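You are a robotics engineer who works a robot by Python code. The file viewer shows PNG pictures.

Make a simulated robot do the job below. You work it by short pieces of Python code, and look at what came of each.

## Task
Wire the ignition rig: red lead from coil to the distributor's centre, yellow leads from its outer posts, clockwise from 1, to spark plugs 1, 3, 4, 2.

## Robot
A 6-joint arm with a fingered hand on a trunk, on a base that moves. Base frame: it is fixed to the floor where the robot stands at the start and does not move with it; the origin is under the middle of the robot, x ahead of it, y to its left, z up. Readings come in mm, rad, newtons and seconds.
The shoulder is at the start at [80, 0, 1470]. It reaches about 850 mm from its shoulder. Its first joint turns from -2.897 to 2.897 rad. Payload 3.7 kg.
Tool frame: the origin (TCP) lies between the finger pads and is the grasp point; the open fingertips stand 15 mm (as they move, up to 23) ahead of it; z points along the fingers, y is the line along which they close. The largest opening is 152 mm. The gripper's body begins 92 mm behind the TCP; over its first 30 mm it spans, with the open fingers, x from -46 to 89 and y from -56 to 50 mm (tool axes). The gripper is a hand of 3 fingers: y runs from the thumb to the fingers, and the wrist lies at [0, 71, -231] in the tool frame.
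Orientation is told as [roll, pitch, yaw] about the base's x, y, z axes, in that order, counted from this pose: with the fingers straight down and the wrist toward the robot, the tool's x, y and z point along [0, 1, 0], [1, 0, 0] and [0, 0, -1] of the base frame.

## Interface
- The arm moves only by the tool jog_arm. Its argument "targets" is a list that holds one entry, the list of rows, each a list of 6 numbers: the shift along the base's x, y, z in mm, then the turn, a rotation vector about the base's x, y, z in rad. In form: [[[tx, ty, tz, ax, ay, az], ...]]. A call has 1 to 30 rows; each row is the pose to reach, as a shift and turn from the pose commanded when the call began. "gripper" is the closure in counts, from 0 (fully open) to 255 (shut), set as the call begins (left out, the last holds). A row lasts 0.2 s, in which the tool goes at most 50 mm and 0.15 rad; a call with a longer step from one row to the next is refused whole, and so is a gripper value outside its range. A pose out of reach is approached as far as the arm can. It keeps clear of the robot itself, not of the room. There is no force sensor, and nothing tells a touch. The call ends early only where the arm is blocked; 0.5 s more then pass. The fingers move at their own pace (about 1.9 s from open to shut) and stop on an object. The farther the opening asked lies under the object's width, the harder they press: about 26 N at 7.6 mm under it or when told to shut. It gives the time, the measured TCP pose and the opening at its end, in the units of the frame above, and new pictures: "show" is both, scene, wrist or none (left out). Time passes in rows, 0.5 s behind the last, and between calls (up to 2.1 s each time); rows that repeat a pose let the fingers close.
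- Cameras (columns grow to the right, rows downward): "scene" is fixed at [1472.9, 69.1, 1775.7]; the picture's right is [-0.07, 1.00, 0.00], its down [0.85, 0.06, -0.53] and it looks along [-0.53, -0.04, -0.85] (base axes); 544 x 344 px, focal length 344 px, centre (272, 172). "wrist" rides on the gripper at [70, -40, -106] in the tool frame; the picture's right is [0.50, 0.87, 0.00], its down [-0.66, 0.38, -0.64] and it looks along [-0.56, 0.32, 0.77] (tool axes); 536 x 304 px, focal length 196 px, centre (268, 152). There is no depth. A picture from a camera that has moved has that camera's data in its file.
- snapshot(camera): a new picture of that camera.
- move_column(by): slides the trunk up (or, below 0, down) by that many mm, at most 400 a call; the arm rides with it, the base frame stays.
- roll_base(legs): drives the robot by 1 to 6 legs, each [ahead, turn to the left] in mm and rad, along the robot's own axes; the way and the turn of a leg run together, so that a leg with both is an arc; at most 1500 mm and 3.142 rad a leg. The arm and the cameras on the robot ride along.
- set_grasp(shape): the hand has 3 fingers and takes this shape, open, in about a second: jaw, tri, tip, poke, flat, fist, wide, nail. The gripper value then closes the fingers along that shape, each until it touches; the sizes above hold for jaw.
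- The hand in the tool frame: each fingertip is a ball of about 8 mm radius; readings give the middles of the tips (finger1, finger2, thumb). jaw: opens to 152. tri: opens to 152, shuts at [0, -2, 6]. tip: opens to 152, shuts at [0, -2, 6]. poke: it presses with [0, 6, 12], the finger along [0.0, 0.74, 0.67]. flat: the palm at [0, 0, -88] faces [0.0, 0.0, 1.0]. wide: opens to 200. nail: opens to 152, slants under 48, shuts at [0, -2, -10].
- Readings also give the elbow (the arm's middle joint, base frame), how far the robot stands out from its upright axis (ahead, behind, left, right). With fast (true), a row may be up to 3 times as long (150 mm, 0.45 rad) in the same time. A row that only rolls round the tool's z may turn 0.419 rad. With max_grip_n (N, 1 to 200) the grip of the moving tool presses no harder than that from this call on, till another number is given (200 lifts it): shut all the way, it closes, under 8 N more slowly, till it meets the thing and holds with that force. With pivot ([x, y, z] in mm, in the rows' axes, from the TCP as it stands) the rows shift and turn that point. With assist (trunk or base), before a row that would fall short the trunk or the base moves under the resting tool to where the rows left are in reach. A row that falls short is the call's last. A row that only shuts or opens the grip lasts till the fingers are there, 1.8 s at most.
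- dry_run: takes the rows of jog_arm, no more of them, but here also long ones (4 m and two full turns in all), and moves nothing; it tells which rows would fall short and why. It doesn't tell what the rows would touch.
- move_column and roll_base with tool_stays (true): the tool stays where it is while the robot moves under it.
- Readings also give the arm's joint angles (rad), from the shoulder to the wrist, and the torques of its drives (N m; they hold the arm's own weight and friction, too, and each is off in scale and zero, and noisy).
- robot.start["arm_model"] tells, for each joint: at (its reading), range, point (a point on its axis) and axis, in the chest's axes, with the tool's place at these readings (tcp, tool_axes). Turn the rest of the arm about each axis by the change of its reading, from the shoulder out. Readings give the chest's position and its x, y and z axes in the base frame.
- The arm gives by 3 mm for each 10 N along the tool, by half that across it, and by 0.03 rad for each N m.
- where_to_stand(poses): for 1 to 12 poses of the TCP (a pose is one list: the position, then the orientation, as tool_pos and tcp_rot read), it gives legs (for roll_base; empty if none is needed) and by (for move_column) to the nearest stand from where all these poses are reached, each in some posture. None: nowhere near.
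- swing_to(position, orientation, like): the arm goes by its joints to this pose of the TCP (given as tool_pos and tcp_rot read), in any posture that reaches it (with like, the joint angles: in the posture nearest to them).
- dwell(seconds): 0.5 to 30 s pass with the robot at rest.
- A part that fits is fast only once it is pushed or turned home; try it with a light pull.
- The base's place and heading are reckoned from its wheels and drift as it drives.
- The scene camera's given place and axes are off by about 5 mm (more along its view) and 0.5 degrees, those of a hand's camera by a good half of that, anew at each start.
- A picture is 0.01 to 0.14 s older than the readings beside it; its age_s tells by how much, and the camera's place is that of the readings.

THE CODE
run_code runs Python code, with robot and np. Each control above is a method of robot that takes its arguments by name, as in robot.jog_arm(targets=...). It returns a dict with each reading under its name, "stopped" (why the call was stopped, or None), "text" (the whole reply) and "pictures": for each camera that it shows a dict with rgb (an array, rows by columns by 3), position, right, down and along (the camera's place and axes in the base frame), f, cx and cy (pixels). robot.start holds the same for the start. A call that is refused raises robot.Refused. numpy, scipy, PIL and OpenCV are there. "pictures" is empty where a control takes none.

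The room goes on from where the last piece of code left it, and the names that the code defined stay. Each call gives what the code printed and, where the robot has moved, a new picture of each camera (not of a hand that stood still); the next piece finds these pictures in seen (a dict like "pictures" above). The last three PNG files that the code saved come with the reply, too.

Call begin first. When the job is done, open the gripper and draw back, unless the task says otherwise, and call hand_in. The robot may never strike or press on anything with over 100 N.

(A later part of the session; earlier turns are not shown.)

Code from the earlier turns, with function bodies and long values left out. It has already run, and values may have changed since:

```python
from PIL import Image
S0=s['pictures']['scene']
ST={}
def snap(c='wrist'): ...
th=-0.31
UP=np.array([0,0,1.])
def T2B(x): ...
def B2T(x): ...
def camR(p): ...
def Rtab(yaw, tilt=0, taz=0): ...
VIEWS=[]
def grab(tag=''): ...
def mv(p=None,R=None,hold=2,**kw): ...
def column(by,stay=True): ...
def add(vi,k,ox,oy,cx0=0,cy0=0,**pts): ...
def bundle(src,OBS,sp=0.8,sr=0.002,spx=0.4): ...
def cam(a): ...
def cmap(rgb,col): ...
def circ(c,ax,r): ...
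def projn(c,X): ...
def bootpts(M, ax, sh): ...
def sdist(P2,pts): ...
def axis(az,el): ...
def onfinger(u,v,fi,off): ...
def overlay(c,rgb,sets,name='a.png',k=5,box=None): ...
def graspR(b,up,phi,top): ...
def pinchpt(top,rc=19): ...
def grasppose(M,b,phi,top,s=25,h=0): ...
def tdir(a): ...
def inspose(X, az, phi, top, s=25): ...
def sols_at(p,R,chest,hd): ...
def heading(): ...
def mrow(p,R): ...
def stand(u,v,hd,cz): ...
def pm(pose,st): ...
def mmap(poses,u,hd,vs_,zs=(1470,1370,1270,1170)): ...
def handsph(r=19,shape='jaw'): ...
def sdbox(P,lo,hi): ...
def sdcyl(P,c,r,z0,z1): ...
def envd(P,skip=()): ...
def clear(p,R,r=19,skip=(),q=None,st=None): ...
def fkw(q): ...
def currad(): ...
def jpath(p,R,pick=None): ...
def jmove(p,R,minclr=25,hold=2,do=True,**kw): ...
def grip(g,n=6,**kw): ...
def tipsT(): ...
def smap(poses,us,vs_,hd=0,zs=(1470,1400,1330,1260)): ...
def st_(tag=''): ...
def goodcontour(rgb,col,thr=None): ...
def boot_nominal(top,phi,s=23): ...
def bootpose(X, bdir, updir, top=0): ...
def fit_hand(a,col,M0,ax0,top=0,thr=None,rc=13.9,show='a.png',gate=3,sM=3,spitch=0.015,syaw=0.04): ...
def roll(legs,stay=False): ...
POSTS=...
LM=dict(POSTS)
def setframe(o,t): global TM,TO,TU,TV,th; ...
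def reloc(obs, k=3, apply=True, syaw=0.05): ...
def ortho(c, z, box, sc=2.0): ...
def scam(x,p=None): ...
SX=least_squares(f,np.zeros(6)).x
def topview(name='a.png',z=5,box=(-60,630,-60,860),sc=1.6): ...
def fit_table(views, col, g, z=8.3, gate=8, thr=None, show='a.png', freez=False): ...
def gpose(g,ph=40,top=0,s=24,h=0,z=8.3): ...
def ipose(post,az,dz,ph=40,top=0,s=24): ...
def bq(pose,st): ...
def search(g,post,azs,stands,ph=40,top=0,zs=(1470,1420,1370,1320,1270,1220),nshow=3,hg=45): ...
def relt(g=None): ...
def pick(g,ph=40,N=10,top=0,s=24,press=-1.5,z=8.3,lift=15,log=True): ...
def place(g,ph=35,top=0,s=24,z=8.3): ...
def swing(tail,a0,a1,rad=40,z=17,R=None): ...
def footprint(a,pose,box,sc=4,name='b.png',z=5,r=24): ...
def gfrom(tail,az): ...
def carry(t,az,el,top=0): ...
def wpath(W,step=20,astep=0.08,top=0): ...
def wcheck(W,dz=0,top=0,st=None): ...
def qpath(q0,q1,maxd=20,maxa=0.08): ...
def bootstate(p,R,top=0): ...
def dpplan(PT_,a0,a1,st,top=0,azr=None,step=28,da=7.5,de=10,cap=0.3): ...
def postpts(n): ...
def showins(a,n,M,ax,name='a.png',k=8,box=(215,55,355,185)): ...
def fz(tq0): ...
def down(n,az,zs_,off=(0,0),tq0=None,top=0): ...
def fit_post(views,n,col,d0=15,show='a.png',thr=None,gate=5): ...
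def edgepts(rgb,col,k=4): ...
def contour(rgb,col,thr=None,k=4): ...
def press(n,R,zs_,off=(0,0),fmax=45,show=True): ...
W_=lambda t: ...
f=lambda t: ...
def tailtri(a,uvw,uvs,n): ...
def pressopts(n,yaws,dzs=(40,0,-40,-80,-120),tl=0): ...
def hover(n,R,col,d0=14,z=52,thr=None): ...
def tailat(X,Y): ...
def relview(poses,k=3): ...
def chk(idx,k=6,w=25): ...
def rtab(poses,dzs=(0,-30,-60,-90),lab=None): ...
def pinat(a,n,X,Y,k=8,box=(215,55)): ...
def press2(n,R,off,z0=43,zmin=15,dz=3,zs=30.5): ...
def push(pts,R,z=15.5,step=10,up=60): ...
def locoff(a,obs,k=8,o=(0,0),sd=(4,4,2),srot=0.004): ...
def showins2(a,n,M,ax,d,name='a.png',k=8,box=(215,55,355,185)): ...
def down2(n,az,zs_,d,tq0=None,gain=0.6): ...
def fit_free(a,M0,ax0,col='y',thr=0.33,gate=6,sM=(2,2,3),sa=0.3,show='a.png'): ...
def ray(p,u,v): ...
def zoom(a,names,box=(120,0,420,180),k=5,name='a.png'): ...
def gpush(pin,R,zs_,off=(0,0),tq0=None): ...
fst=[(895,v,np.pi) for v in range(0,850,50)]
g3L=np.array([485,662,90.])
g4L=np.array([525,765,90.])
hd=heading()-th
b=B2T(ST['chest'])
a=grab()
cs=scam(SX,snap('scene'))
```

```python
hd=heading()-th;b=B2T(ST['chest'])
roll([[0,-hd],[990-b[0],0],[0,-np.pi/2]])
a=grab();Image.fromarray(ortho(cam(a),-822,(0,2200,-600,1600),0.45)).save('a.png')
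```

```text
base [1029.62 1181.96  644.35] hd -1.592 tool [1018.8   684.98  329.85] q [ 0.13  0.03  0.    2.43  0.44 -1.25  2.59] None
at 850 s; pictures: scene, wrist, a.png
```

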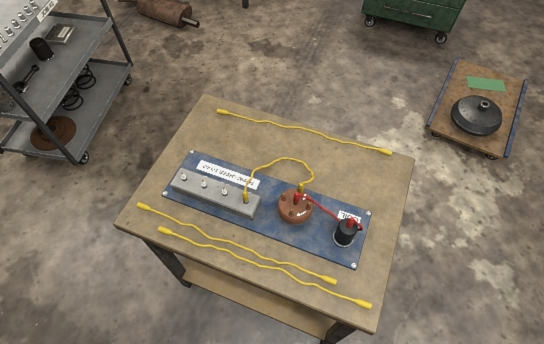

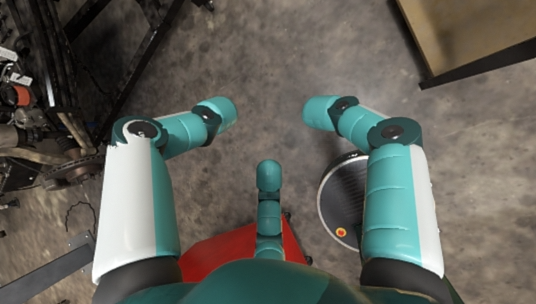

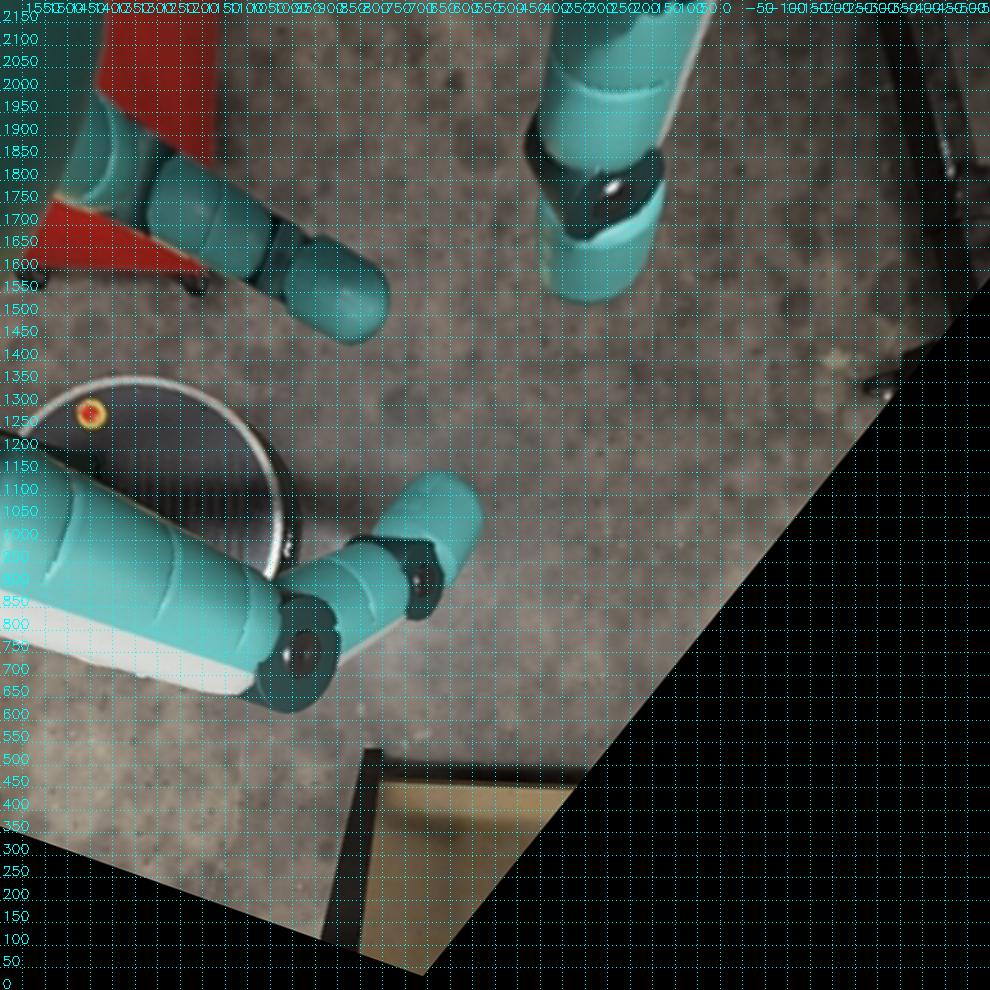

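```python
hd=heading()-th;b=B2T(ST['chest'])
roll([[0,-np.pi/2-0.06-hd],[b[1]-320,0],[0,-np.pi/2+0.02]])
a=grab();Image.fromarray(ortho(cam(a),5,(-60,700,-100,860),1.4)).save('a.png')
```

```text
base [972.03 310.99 644.15] hd 3.068 tool [474.12 346.4  329.55] q [ 0.13  0.03  0.    2.42  0.44 -1.25  2.59] None
at 859 s; pictures: scene, wrist, a.png
```

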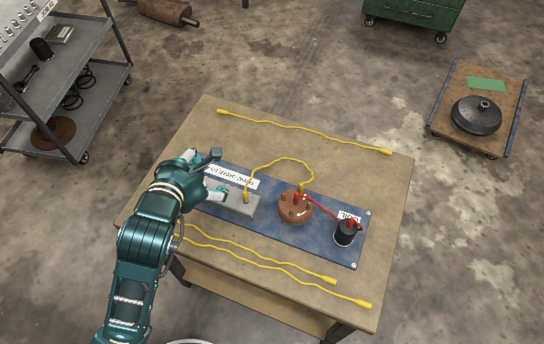

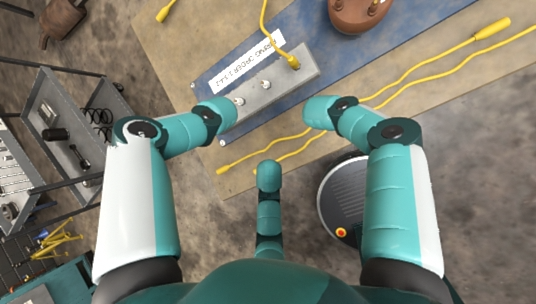

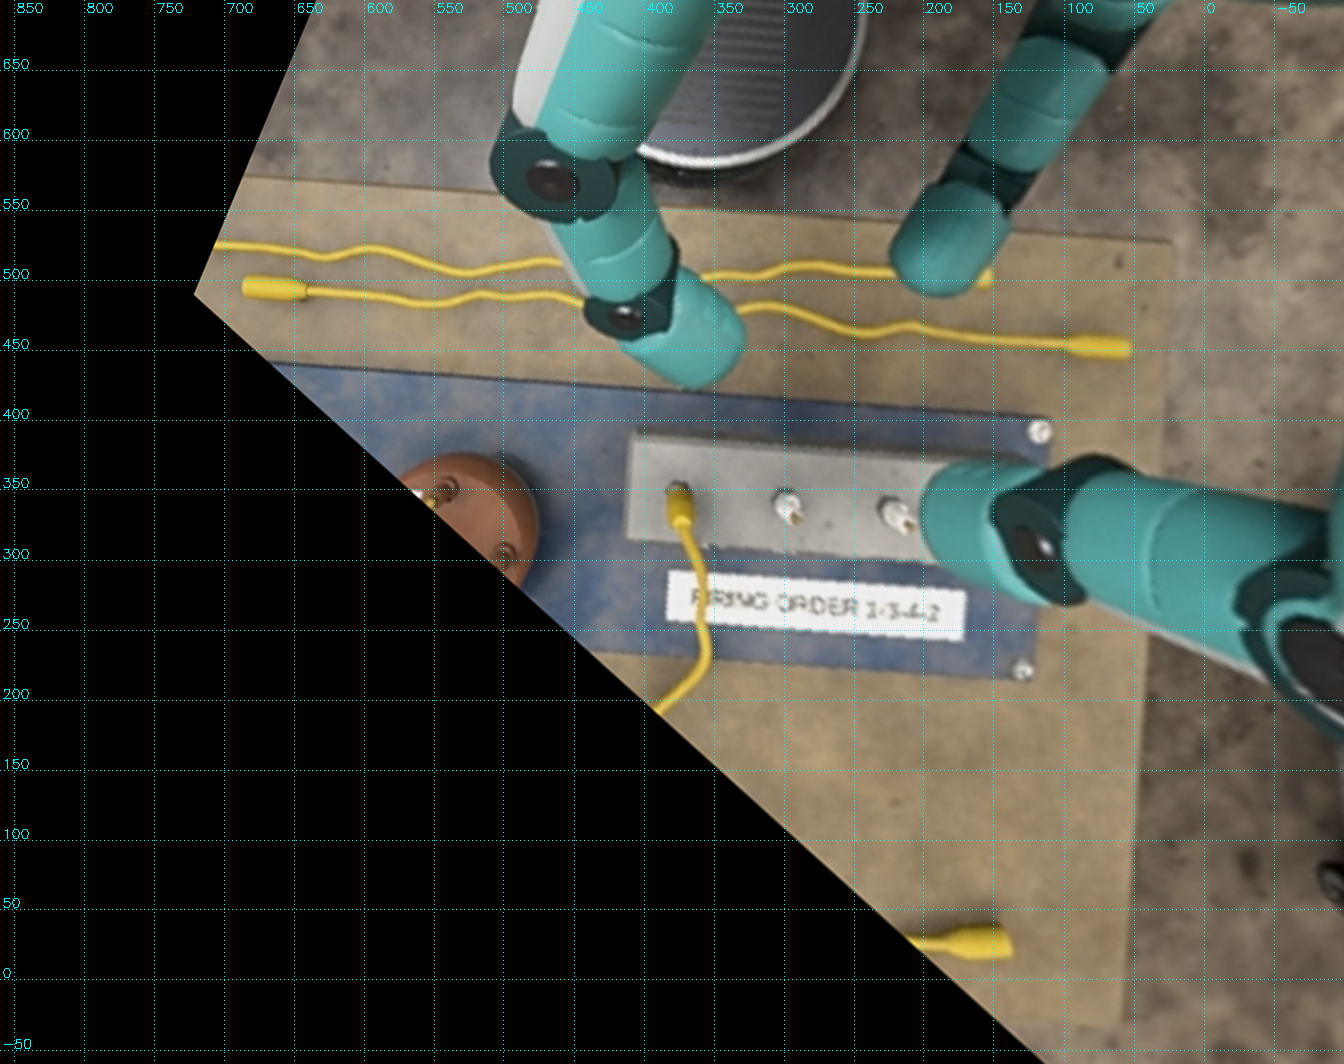

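```python
c=cam(a);va=len(VIEWS)-1
LM['sNR']=(266,93,10);LM['sFR']=(436,93,10)
def fromortho(u,v,z=5): return tuple(projn(c,T2B([u,v,z]))[0]*3)
reloc({va:{'sFR':fromortho(391,117),'sNR':fromortho(221,129),'P2':fromortho(330,291),'P3':fromortho(325,211)}},syaw=0.2)
b=B2T(ST['chest']);hd=heading()-th;print(b,hd)
Image.fromarray(ortho(cam(a),5,(-60,700,-100,860),1.4)).save('a.png')
```

```text
shift [-18.2   28.4   -0.88] yaw -0.0724 res max 0.63 rms 0.29 view dev [[0.0, -0.0, 0.4]]
[1000.72  327.88  645.03] 3.1399669748168733
at 859 s; pictures: a.png
```

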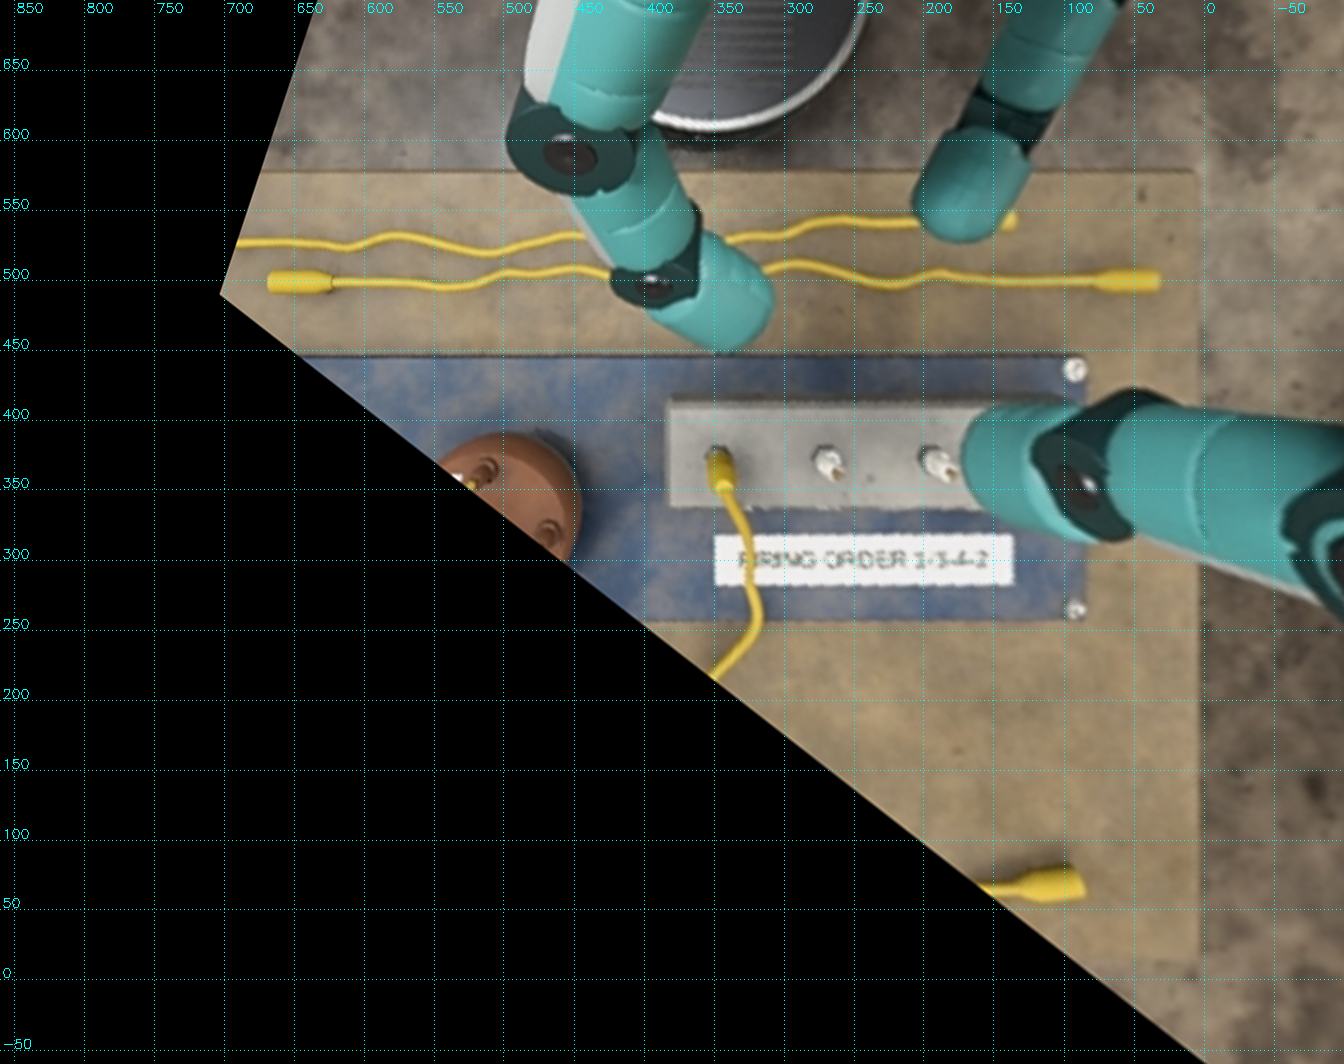

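```python
def bestz(poses,u,v,zs=range(1470,1180,-30)):
    r=[]
    for cz in zs:
        o=[bq(P,stand(u,v,np.pi,cz)) for P in poses]
        r.append((min(min(x[0],(x[1][3]-0.45) if x[1] is not None else -1) for x in o),cz,o[0][1]))
    m=max(r,key=lambda x:x[0]);return '%.2f/%d'%(m[0],m[1])+('' if m[2] is None else ' r%.1f'%m[2][6])
def vert(n,yaw):return [(T2B(np.array(POSTS[n])+[0,0,z]),Rtab(yaw)) for z in (-3,70)]
tests={'y3L+DL':[gpose(g3L,38),gpose(g3L,38,h=60),ipose('DL',65,-14,42),ipose('DL',65,30,42)],
 'y4L+DF':[gpose(g4L,40),gpose(g4L,40,h=60),ipose('DF',45,-14,42),ipose('DF',45,30,42)],
 'y3R+P3':[gpose(gfrom((499,70),-115),40),gpose(gfrom((499,70),-115),40,h=45),ipose('P3',-20,-14,42),ipose('P3',-20,30,42)],
 'y4R+P4':[gpose(gfrom((530,70),-115),40),gpose(gfrom((530,70),-115),40,h=45),ipose('P4',-20,-14,42),ipose('P4',-20,30,42)],
 'vDL':vert('DL',0.5),'vDL-':vert('DL',-0.5),'vDF':vert('DF',0.5),'vP3':vert('P3',-0.5),'vP4':vert('P4',-0.5),
 'poke3R':[(T2B([499,60,z]),Rtab(-0.5)) for z in (15,60)],'poke3L':[(T2B([499,640,z]),Rtab(0.5)) for z in (15,60)]}
for k,P in tests.items():print(k,[bestz(P,u,328) for u in (895,925,955,1000)])
```

```text
y3L+DL ['0.47/1380 r1.9', '0.43/1380 r1.9', '0.38/1320 r1.9', '0.31/1260 r2.0']
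y4L+DF ['0.38/1470 r1.2', '0.31/1470 r1.3', '0.29/1440 r1.5', '0.20/1410 r1.6']
y3R+P3 ['0.31/1470 r-0.2', '0.37/1470 r-0.3', '0.35/1440 r-0.2', '0.30/1410 r-0.2']
y4R+P4 ['0.22/1470 r-0.2', '0.25/1470 r-0.2', '0.30/1440 r-0.2', '0.18/1410 r-0.2']
vDL ['0.55/1470 r2.0', '0.54/1440 r2.1', '0.47/1380 r2.2', '0.42/1290 r2.3']
vDL- ['-1.00/1470', '0.00/1470 r-3.0', '0.03/1470 r-2.9', '0.06/1410 r-2.9']
vDF ['0.48/1470 r2.1', '0.54/1470 r2.1', '0.57/1470 r2.1', '0.52/1410 r2.2']
vP3 ['0.58/1470 r-2.2', '0.63/1470 r-2.2', '0.60/1440 r-2.2', '0.54/1380 r-2.3']
vP4 ['0.54/1470 r-2.0', '0.56/1470 r-2.0', '0.52/1440 r-2.0', '0.48/1350 r-2.2']
poke3R ['0.55/1470 r-1.6', '0.55/1440 r-1.7', '0.53/1410 r-1.8', '0.54/1380 r-1.8']
poke3L ['0.50/1440 r1.6', '0.48/1410 r1.7', '0.46/1380 r1.7', '0.46/1350 r1.8']
at 859 s; pictures: none, as the robot has not moved
```

```python
roll([[85,0]])
del LM['sNR'],LM['sFR']
column(-60)
relview([ipose('P3',20,70),ipose('DF',30,75),ipose('DL',55,75)])
```

```text
base [917.06 328.24 644.03] hd 3.141 tool [416.63 325.86 330.83] q [ 0.13  0.03  0.    2.42  0.44 -1.25  2.59] None
jpath 46 clear (62.7, 'P3', 0) box [327. 196. 177.] [411. 392. 393.] q [-0.41 -0.02  0.    2.07 -0.74 -1.1  -1.79]
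Traceback (most recent call last):
  File "code168", line 4, in <module>
    relview([ipose('P3',20,70),ipose('DF',30,75),ipose('DL',55,75)])
    ~~~~~~~^^^^^^^^^^^^^^^^^^^^^^^^^^^^^^^^^^^^^^^^^^^^^^^^^^^^^^^^^
  File "code107", line 4, in relview
    jmove(*P,hold=3,gripper=90);a=grab('rel');idx.append(len(VIEWS)-1)
    ~~~~~^^^^^^^^^^^^^^^^^^^^^^
  File "code23", line 47, in jmove
    Ps,Q=jpath(p,R);cl=min(clear(a,b,currad(),q=q) for (a,b),q in zip(Ps,Q))
         ~~~~~^^^^^
  File "code23", line 38, in jpath
    if not so: raise Exception('no IK')
               ^^^^^^^^^^^^^^^^^^^^^^^^
Exception: no IK
at 873 s; pictures: scene, wrist, a.png
```

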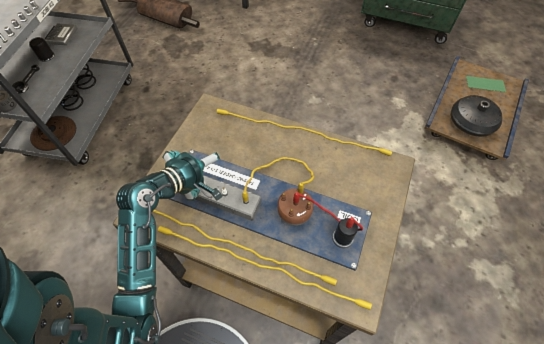

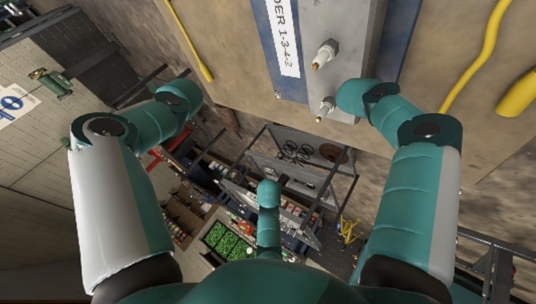

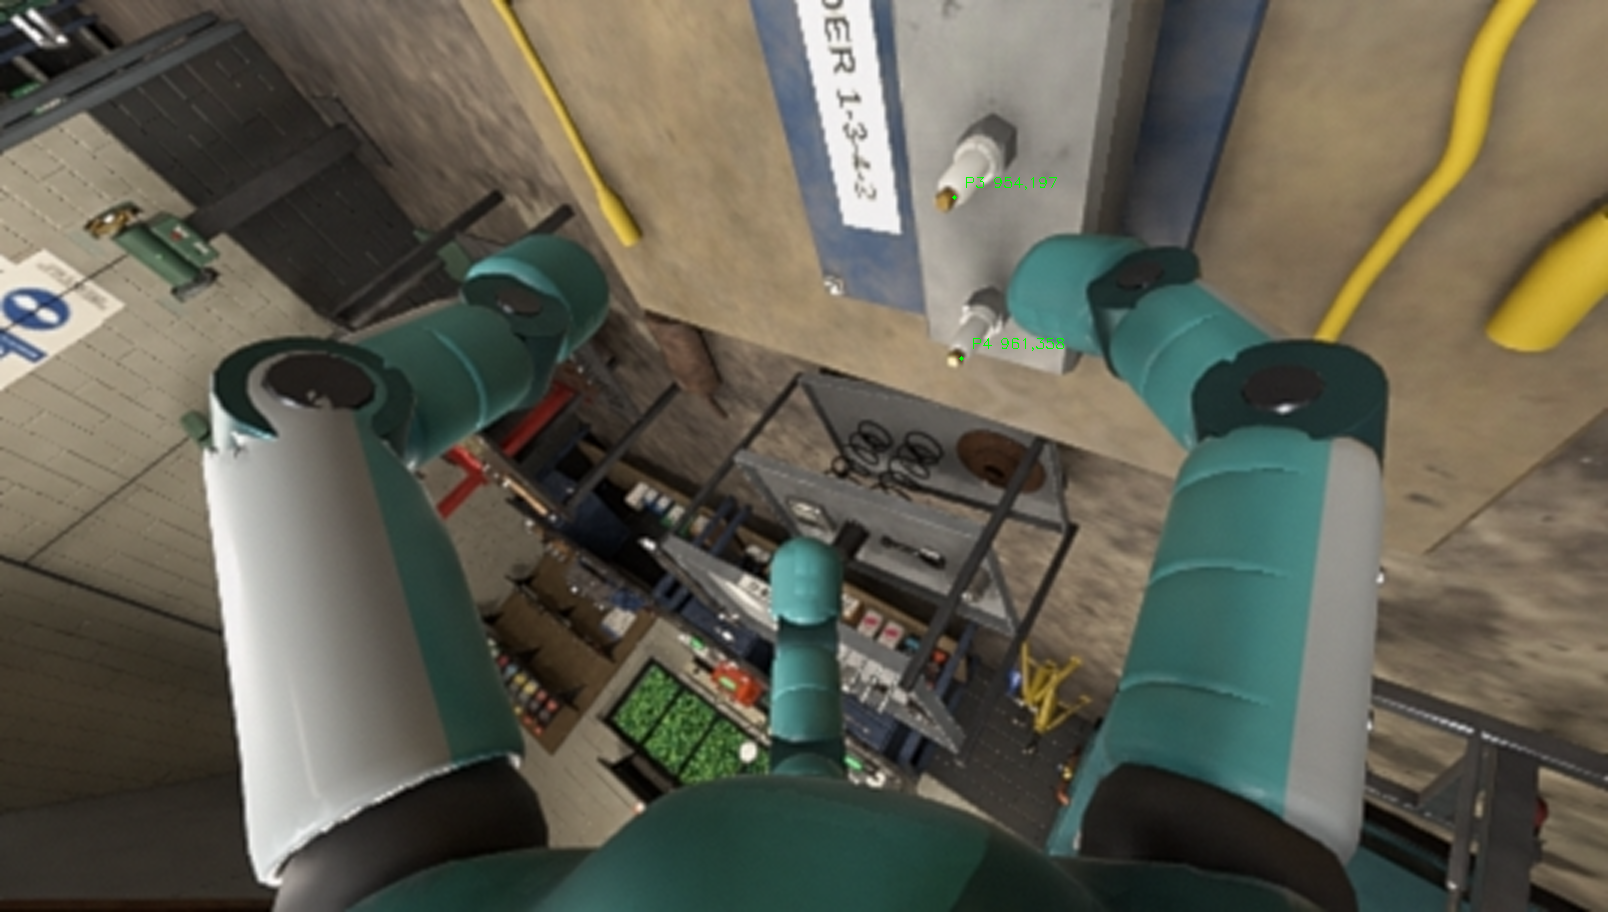

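```python
v0=len(VIEWS)-1;print(v0)
rtab([ipose('DF',55,75),ipose('DL',65,75),ipose('DF',45,60)],dzs=(0,))
mv(ST['cp']+UP*40,hold=0)
relview([ipose('DF',55,80),ipose('DL',65,70)])
```

```text
211
0 0: 0.17 (e1.67 w-1.34 r2.83)
1 0: 0.43 (e1.22 w-1.39 r2.58)
2 0: 0.06 (e1.77 w-1.19 r2.94)
jpath 49 clear (30.4, 'DF', 12) box [278. 209. 170.] [396. 534. 293.] q [ 0.76  0.35  0.    1.68  0.99 -1.35  2.85]
jpath 4 clear (42.4, 'CO', 4) box [357. 508. 200.] [385. 535. 205.] q [ 0.77  0.61  0.    1.2   1.11 -1.39  2.56]
[212, 213]
at 886 s; pictures: scene, wrist, a.png, b.png
```

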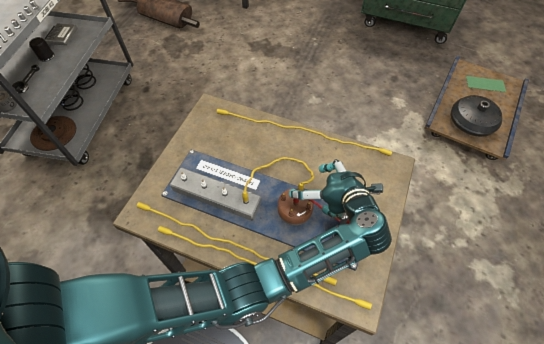

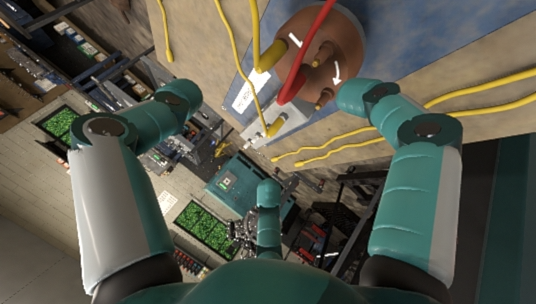

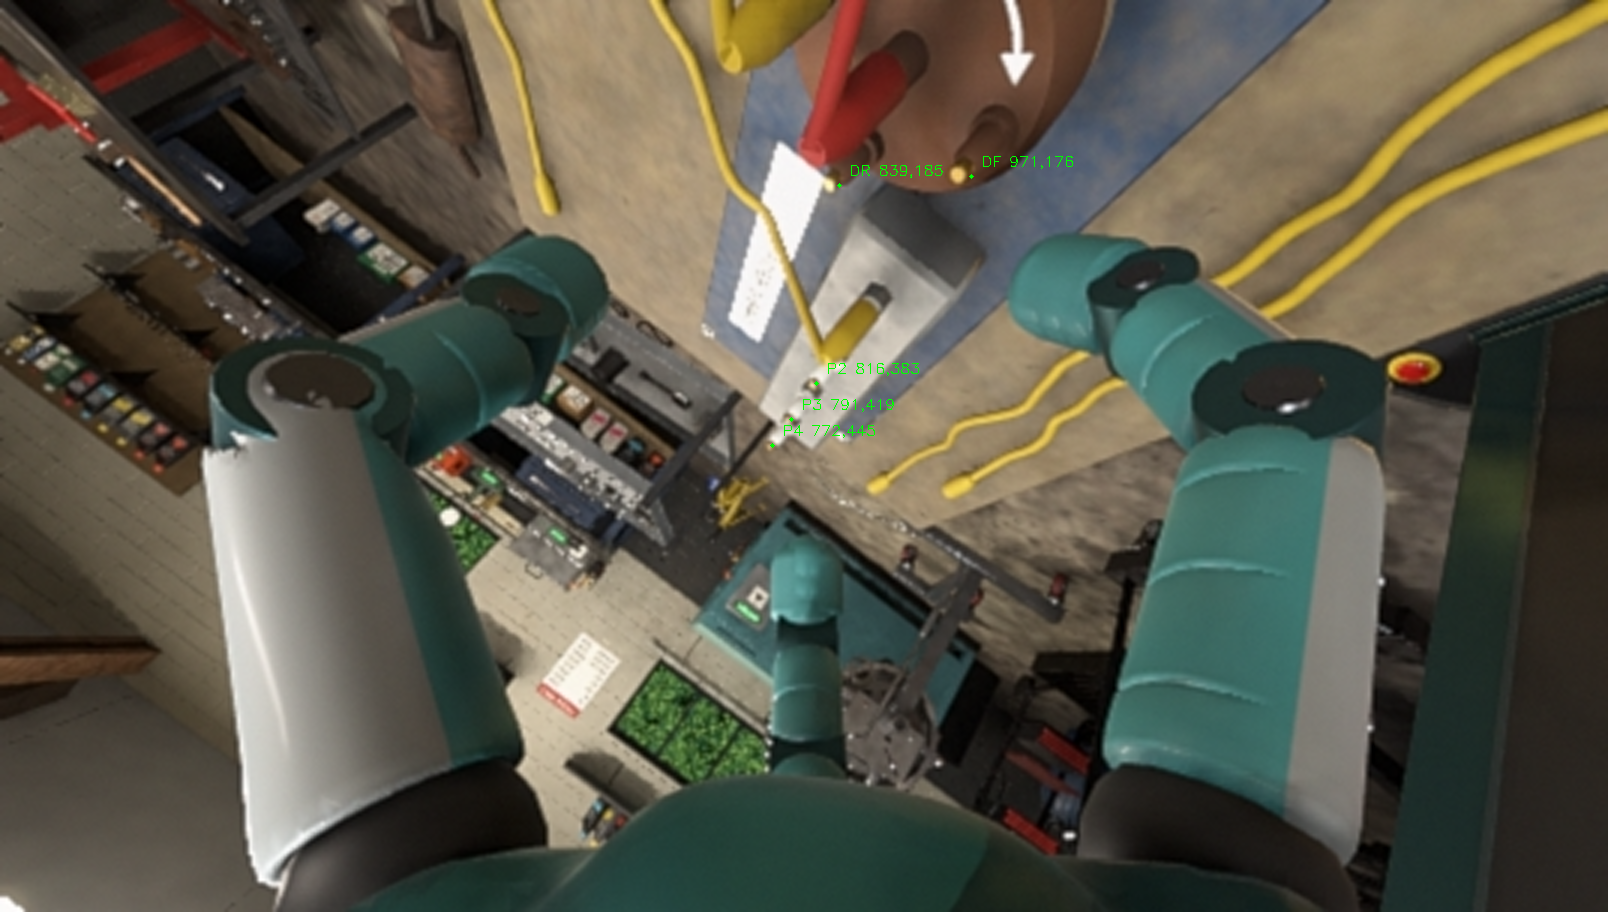

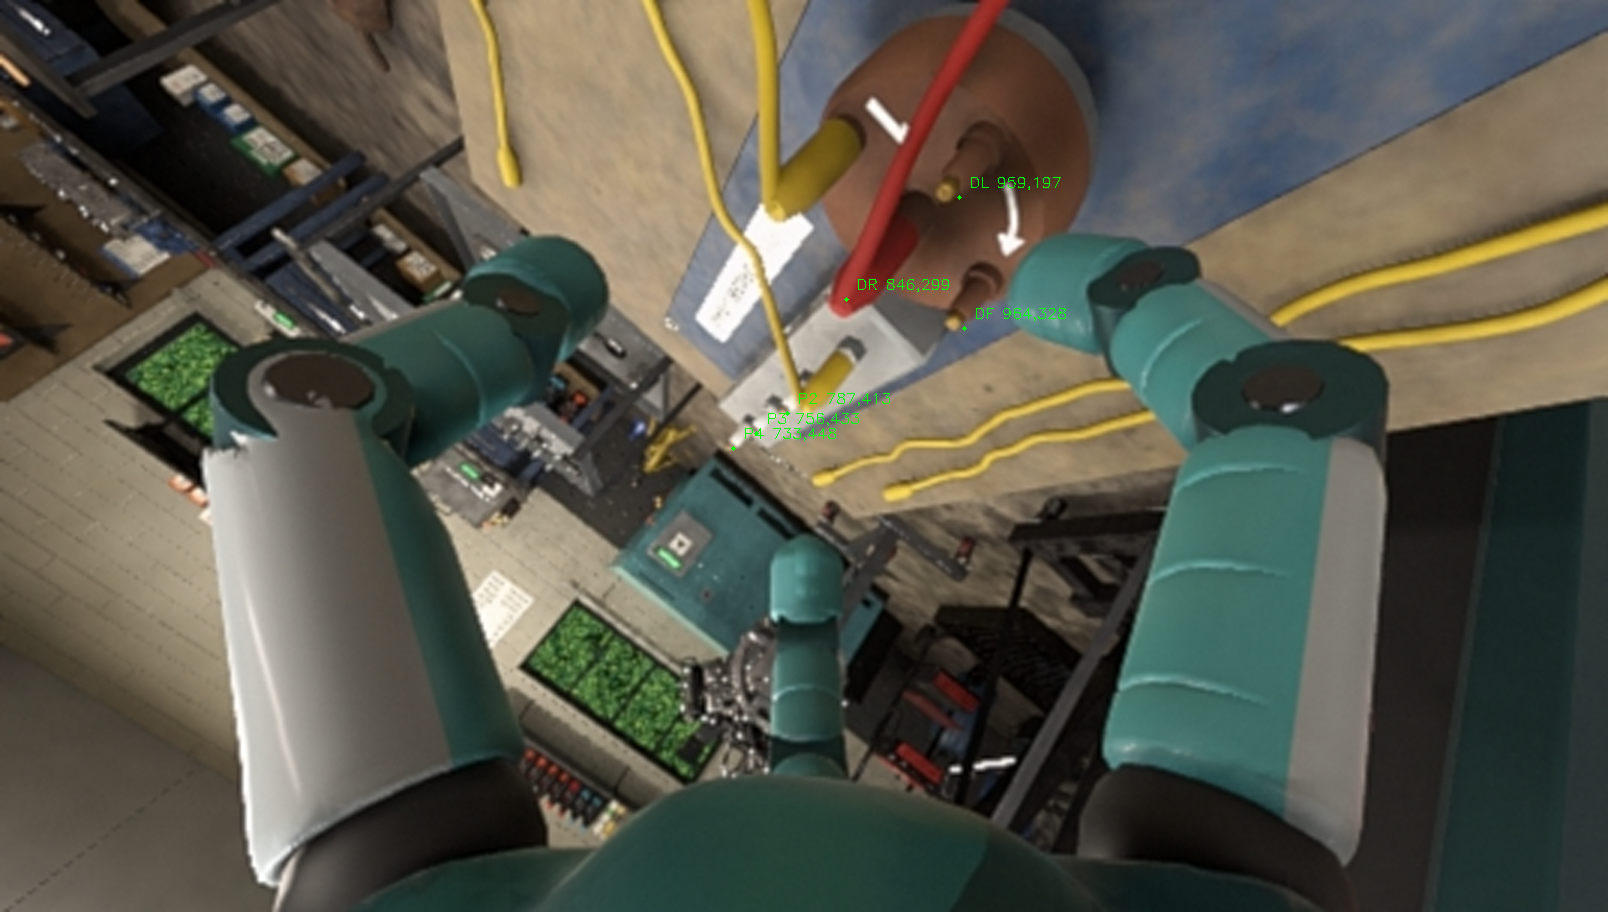

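```python
reloc({211:{'P3':(944,202),'P4':(954,361)},212:{'DF':(958,175),'DR':(829,184)},213:{'DL':(945,193),'DF':(953,323)}})
Rq=Rtab(0.5)
mv(ST['cp']+UP*25,hold=0)
jmove(T2B([505,660,110]),Rq,gripper=60)
a=grab();Image.fromarray(ortho(cam(a),4,(400,600,450,800),4)).save('a.png')
```

```text
shift [-3.67 -2.14  0.32] yaw 0.0019 res max 0.25 rms 0.12 view dev [[-0.1, -0.2, -0.1], [-0.1, 0.1, -0.1], [0.2, 0.1, 0.0]]
jpath 8 clear (27.1, 'CO', 26) box [377. 554. 110.] [505. 660. 205.] q [ 0.93  0.5   0.    1.35  0.7  -1.69  1.86]
at 889 s; pictures: scene, wrist, a.png
```

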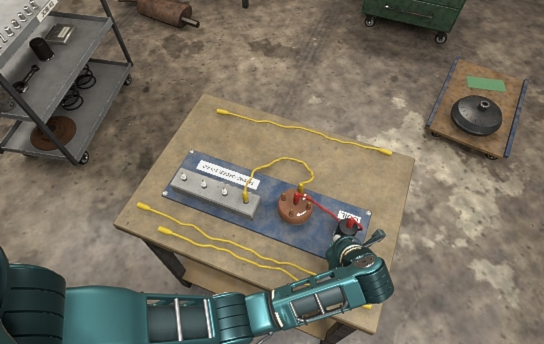

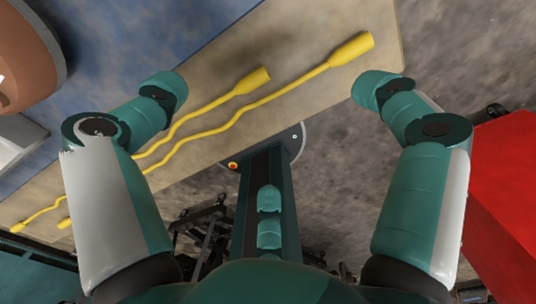

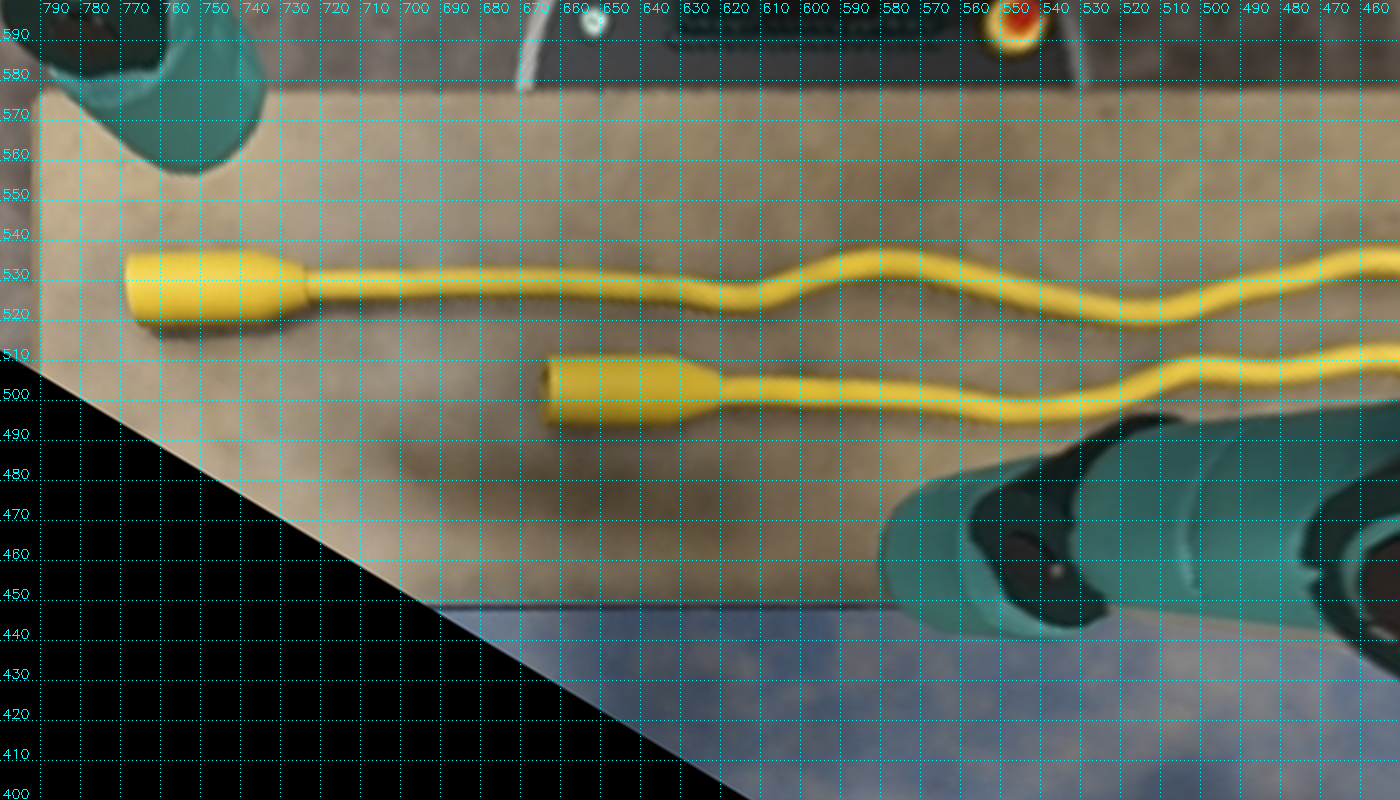

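```python
Rq=Rtab(0.0)
grip(90,3)
tp=np.array(ST['r']['fingertips']);print(tp)
def thumbat(u,v,z,R=Rq): return T2B([u,v,z])-R@tp[2]
rtab([(thumbat(517,583,z),Rq) for z in (9,60)]+[(thumbat(545,590,9),Rq)],dzs=(40,0,-40))
print(clear(thumbat(517,583,9.5),Rq,57,skip=('table',)))
```

```text
[[ 48.8  27.9   6. ]
 [-49.3  29.    5.5]
 [  0.1 -57.3   5.5]]
0 40: 0.86 (e1.47 w-1.14 r2.08) | 0: 0.73 (e1.64 w-1.27 r2.17) | -40: 0.60 (e1.78 w-1.40 r2.25)
1 40: 0.70 (e1.68 w-1.31 r2.20) | 0: 0.57 (e1.82 w-1.44 r2.28) | -40: 0.44 (e1.94 w-1.57 r2.35)
2 40: 0.81 (e1.51 w-1.20 r2.01) | 0: 0.68 (e1.67 w-1.33 r2.10) | -40: 0.56 (e1.82 w-1.45 r2.19)
(54.7, 'plate', 26)
at 891 s; pictures: scene, wrist
```

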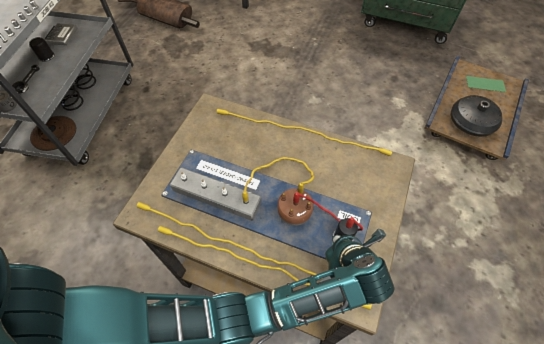

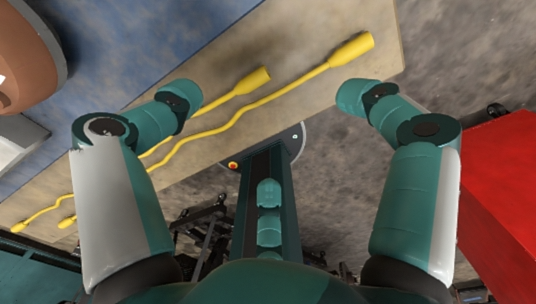

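```python
mv(thumbat(517,586,50),Rq,step=20,hold=1)
mv(thumbat(517,586,18),Rq,step=10,hold=1);a=grab();st_('pre')
Image.fromarray(ortho(cam(a),4,(450,600,500,700),5)).save('b.png')
mv(thumbat(517,586,10),Rq,step=4,hold=1);st_('down')
mv(thumbat(543,590,10),Rq,step=5,hold=1);st_('end')
mv(thumbat(536,590,13),Rq,step=5,hold=0);mv(thumbat(536,590,60),Rq,step=15,hold=0)
mv(T2B([505,660,110]),Rtab(0.5),step=25,hold=2,gripper=60)
a=grab();Image.fromarray(ortho(cam(a),4,(400,600,450,800),4)).save('a.png')
```

```text
pre cmd-meas [-1.6  -1.15  1.69] gap 97.1 tipsT [[603.8, 635.8, 15.7], [605.0, 537.0, 16.0], [518.6, 587.2, 16.4]] tool [[48.8, 27.9, 6.0], [-50.0, 29.2, 5.8], [0.1, -57.3, 5.5]] tq [-0.77, 5.17, -0.31, 3.85, 0.54, 0.34, 0.03]
down cmd-meas [-1.5   0.5   0.19] gap 97.1 tipsT [[603.7, 634.2, 9.2], [604.9, 535.4, 9.5], [518.5, 585.6, 9.9]] tool [[48.8, 27.9, 6.0], [-50.0, 29.2, 5.8], [0.1, -57.3, 5.5]] tq [-0.15, 5.39, -0.35, 3.52, 0.54, 0.3, -0.03]
end cmd-meas [-1.56 -0.08 -0.51] gap 98.9 tipsT [[629.8, 638.7, 9.8], [631.0, 539.9, 10.1], [544.2, 589.9, 9.7]] tool [[48.8, 27.9, 6.0], [-50.0, 29.2, 5.8], [-0.1, -57.6, 6.5]] tq [-0.38, 5.05, -0.16, 3.45, 0.37, 0.17, 0.02]
at 901 s; pictures: scene, wrist, b.png, a.png
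```

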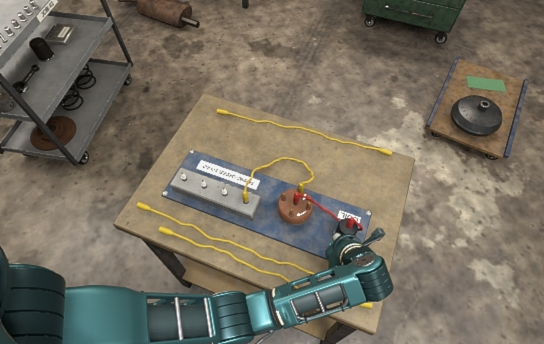

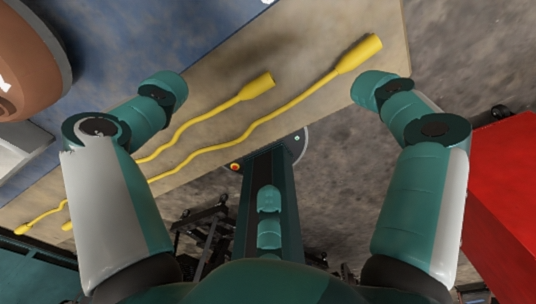

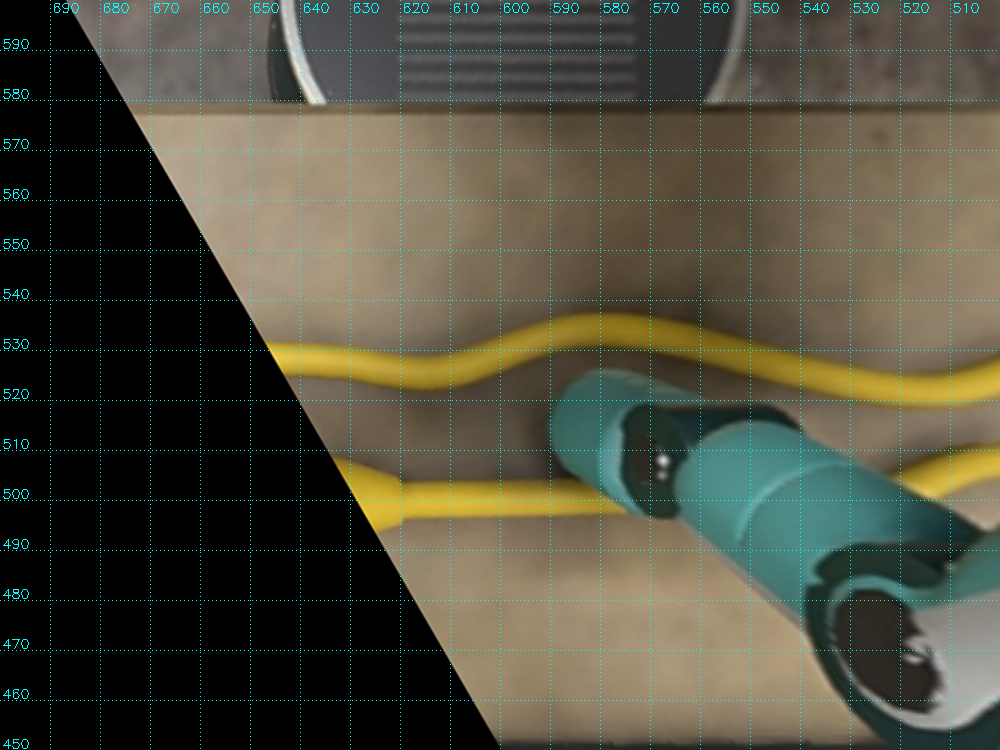

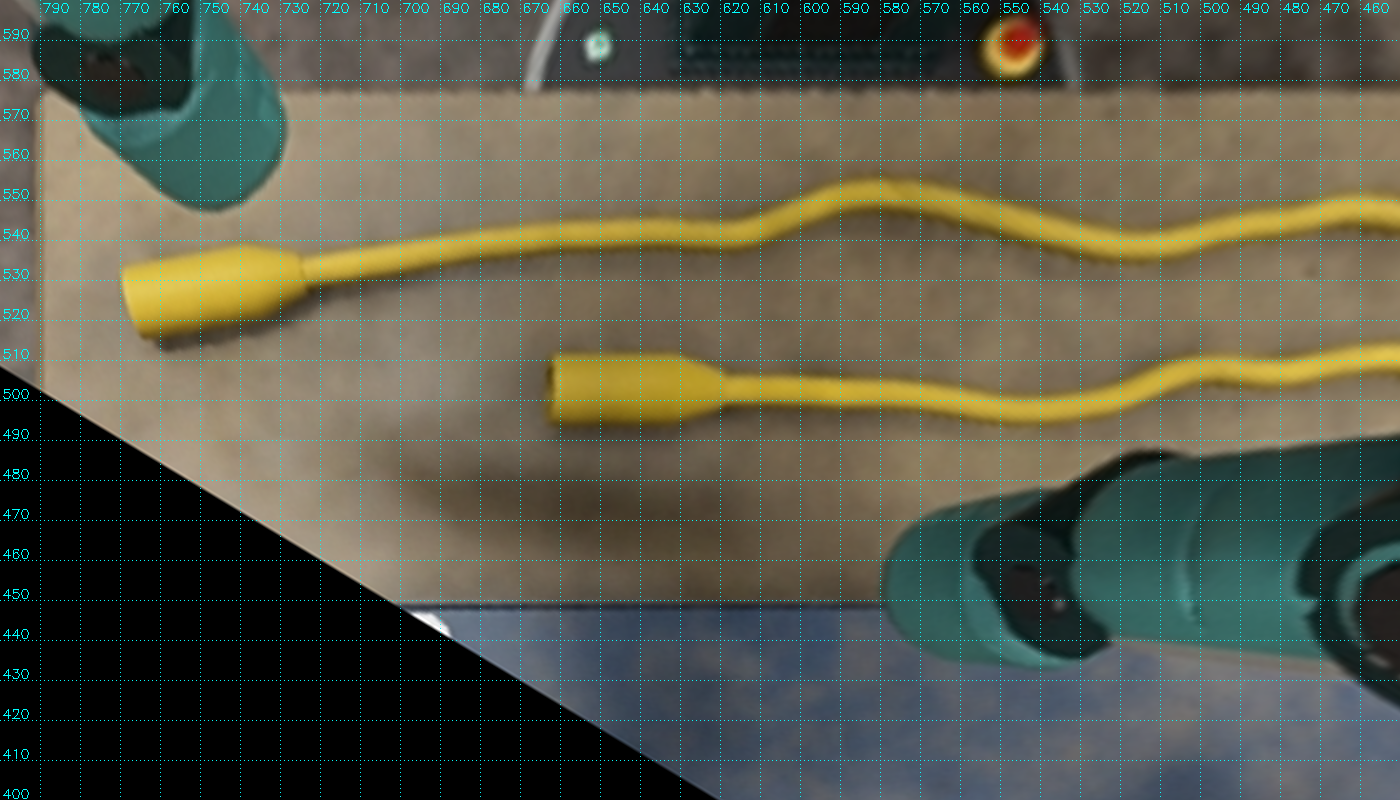

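```python
g=np.array([502.5,662,90.]);PH=39
print(clear(*gpose(g,PH),24,skip=('table',)),clear(*gpose(g,PH,h=24),34,skip=('table',)))
rtab([gpose(g,PH),gpose(g,PH,h=60),ipose('DL',65,-14,44),ipose('DL',65,25,44)],dzs=(0,-30,-60,-90))
mv(T2B([505,650,125]),Rtab(0.5),hold=0,gripper=165)
jmove(*gpose(g,PH,h=75),gripper=165,max_grip_n=200)
column(-50)
mv(*gpose(g,PH,h=24),gripper=165,hold=3,step=12)
a=grab();g=fit_table([a],'y',g,thr=0.33,gate=8)
footprint(a,gpose(g,PH),(420,600,500,760))
```

```text
(6.5, 'plate', 31) (17.7, 'plate', 26)
0 0: 0.65 (e1.43 w-0.75 r1.89) | -30: 0.76 (e1.56 w-0.86 r1.88) | -60: 0.88 (e1.68 w-0.98 r1.86) | -90: 0.78 (e1.78 w-1.09 r1.85)
1 0: 0.88 (e1.68 w-0.98 r1.86) | -30: 0.78 (e1.78 w-1.09 r1.85) | -60: 0.69 (e1.88 w-1.20 r1.84) | -90: 0.60 (e1.97 w-1.31 r1.83)
2 0: 0.67 (e0.70 w-1.25 r2.16) | -30: 0.69 (e0.90 w-1.29 r2.32) | -60: 0.56 (e1.04 w-1.34 r2.44) | -90: 0.46 (e1.15 w-1.38 r2.55)
3 0: 0.65 (e0.94 w-1.31 r2.36) | -30: 0.53 (e1.07 w-1.35 r2.47) | -60: 0.43 (e1.18 w-1.39 r2.58) | -90: 0.33 (e1.26 w-1.43 r2.67)
jpath 9 clear (35.7, 'plate', 24) box [500. 638.  74.] [503. 648. 109.] q [ 0.5   0.05  0.    1.73 -0.09 -1.03  1.85]
boot at [500.09 660.93] z 8.3 az 90.0 n [97] rms 0.29
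at 907 s; pictures: scene, wrist, a.png, b.png
```

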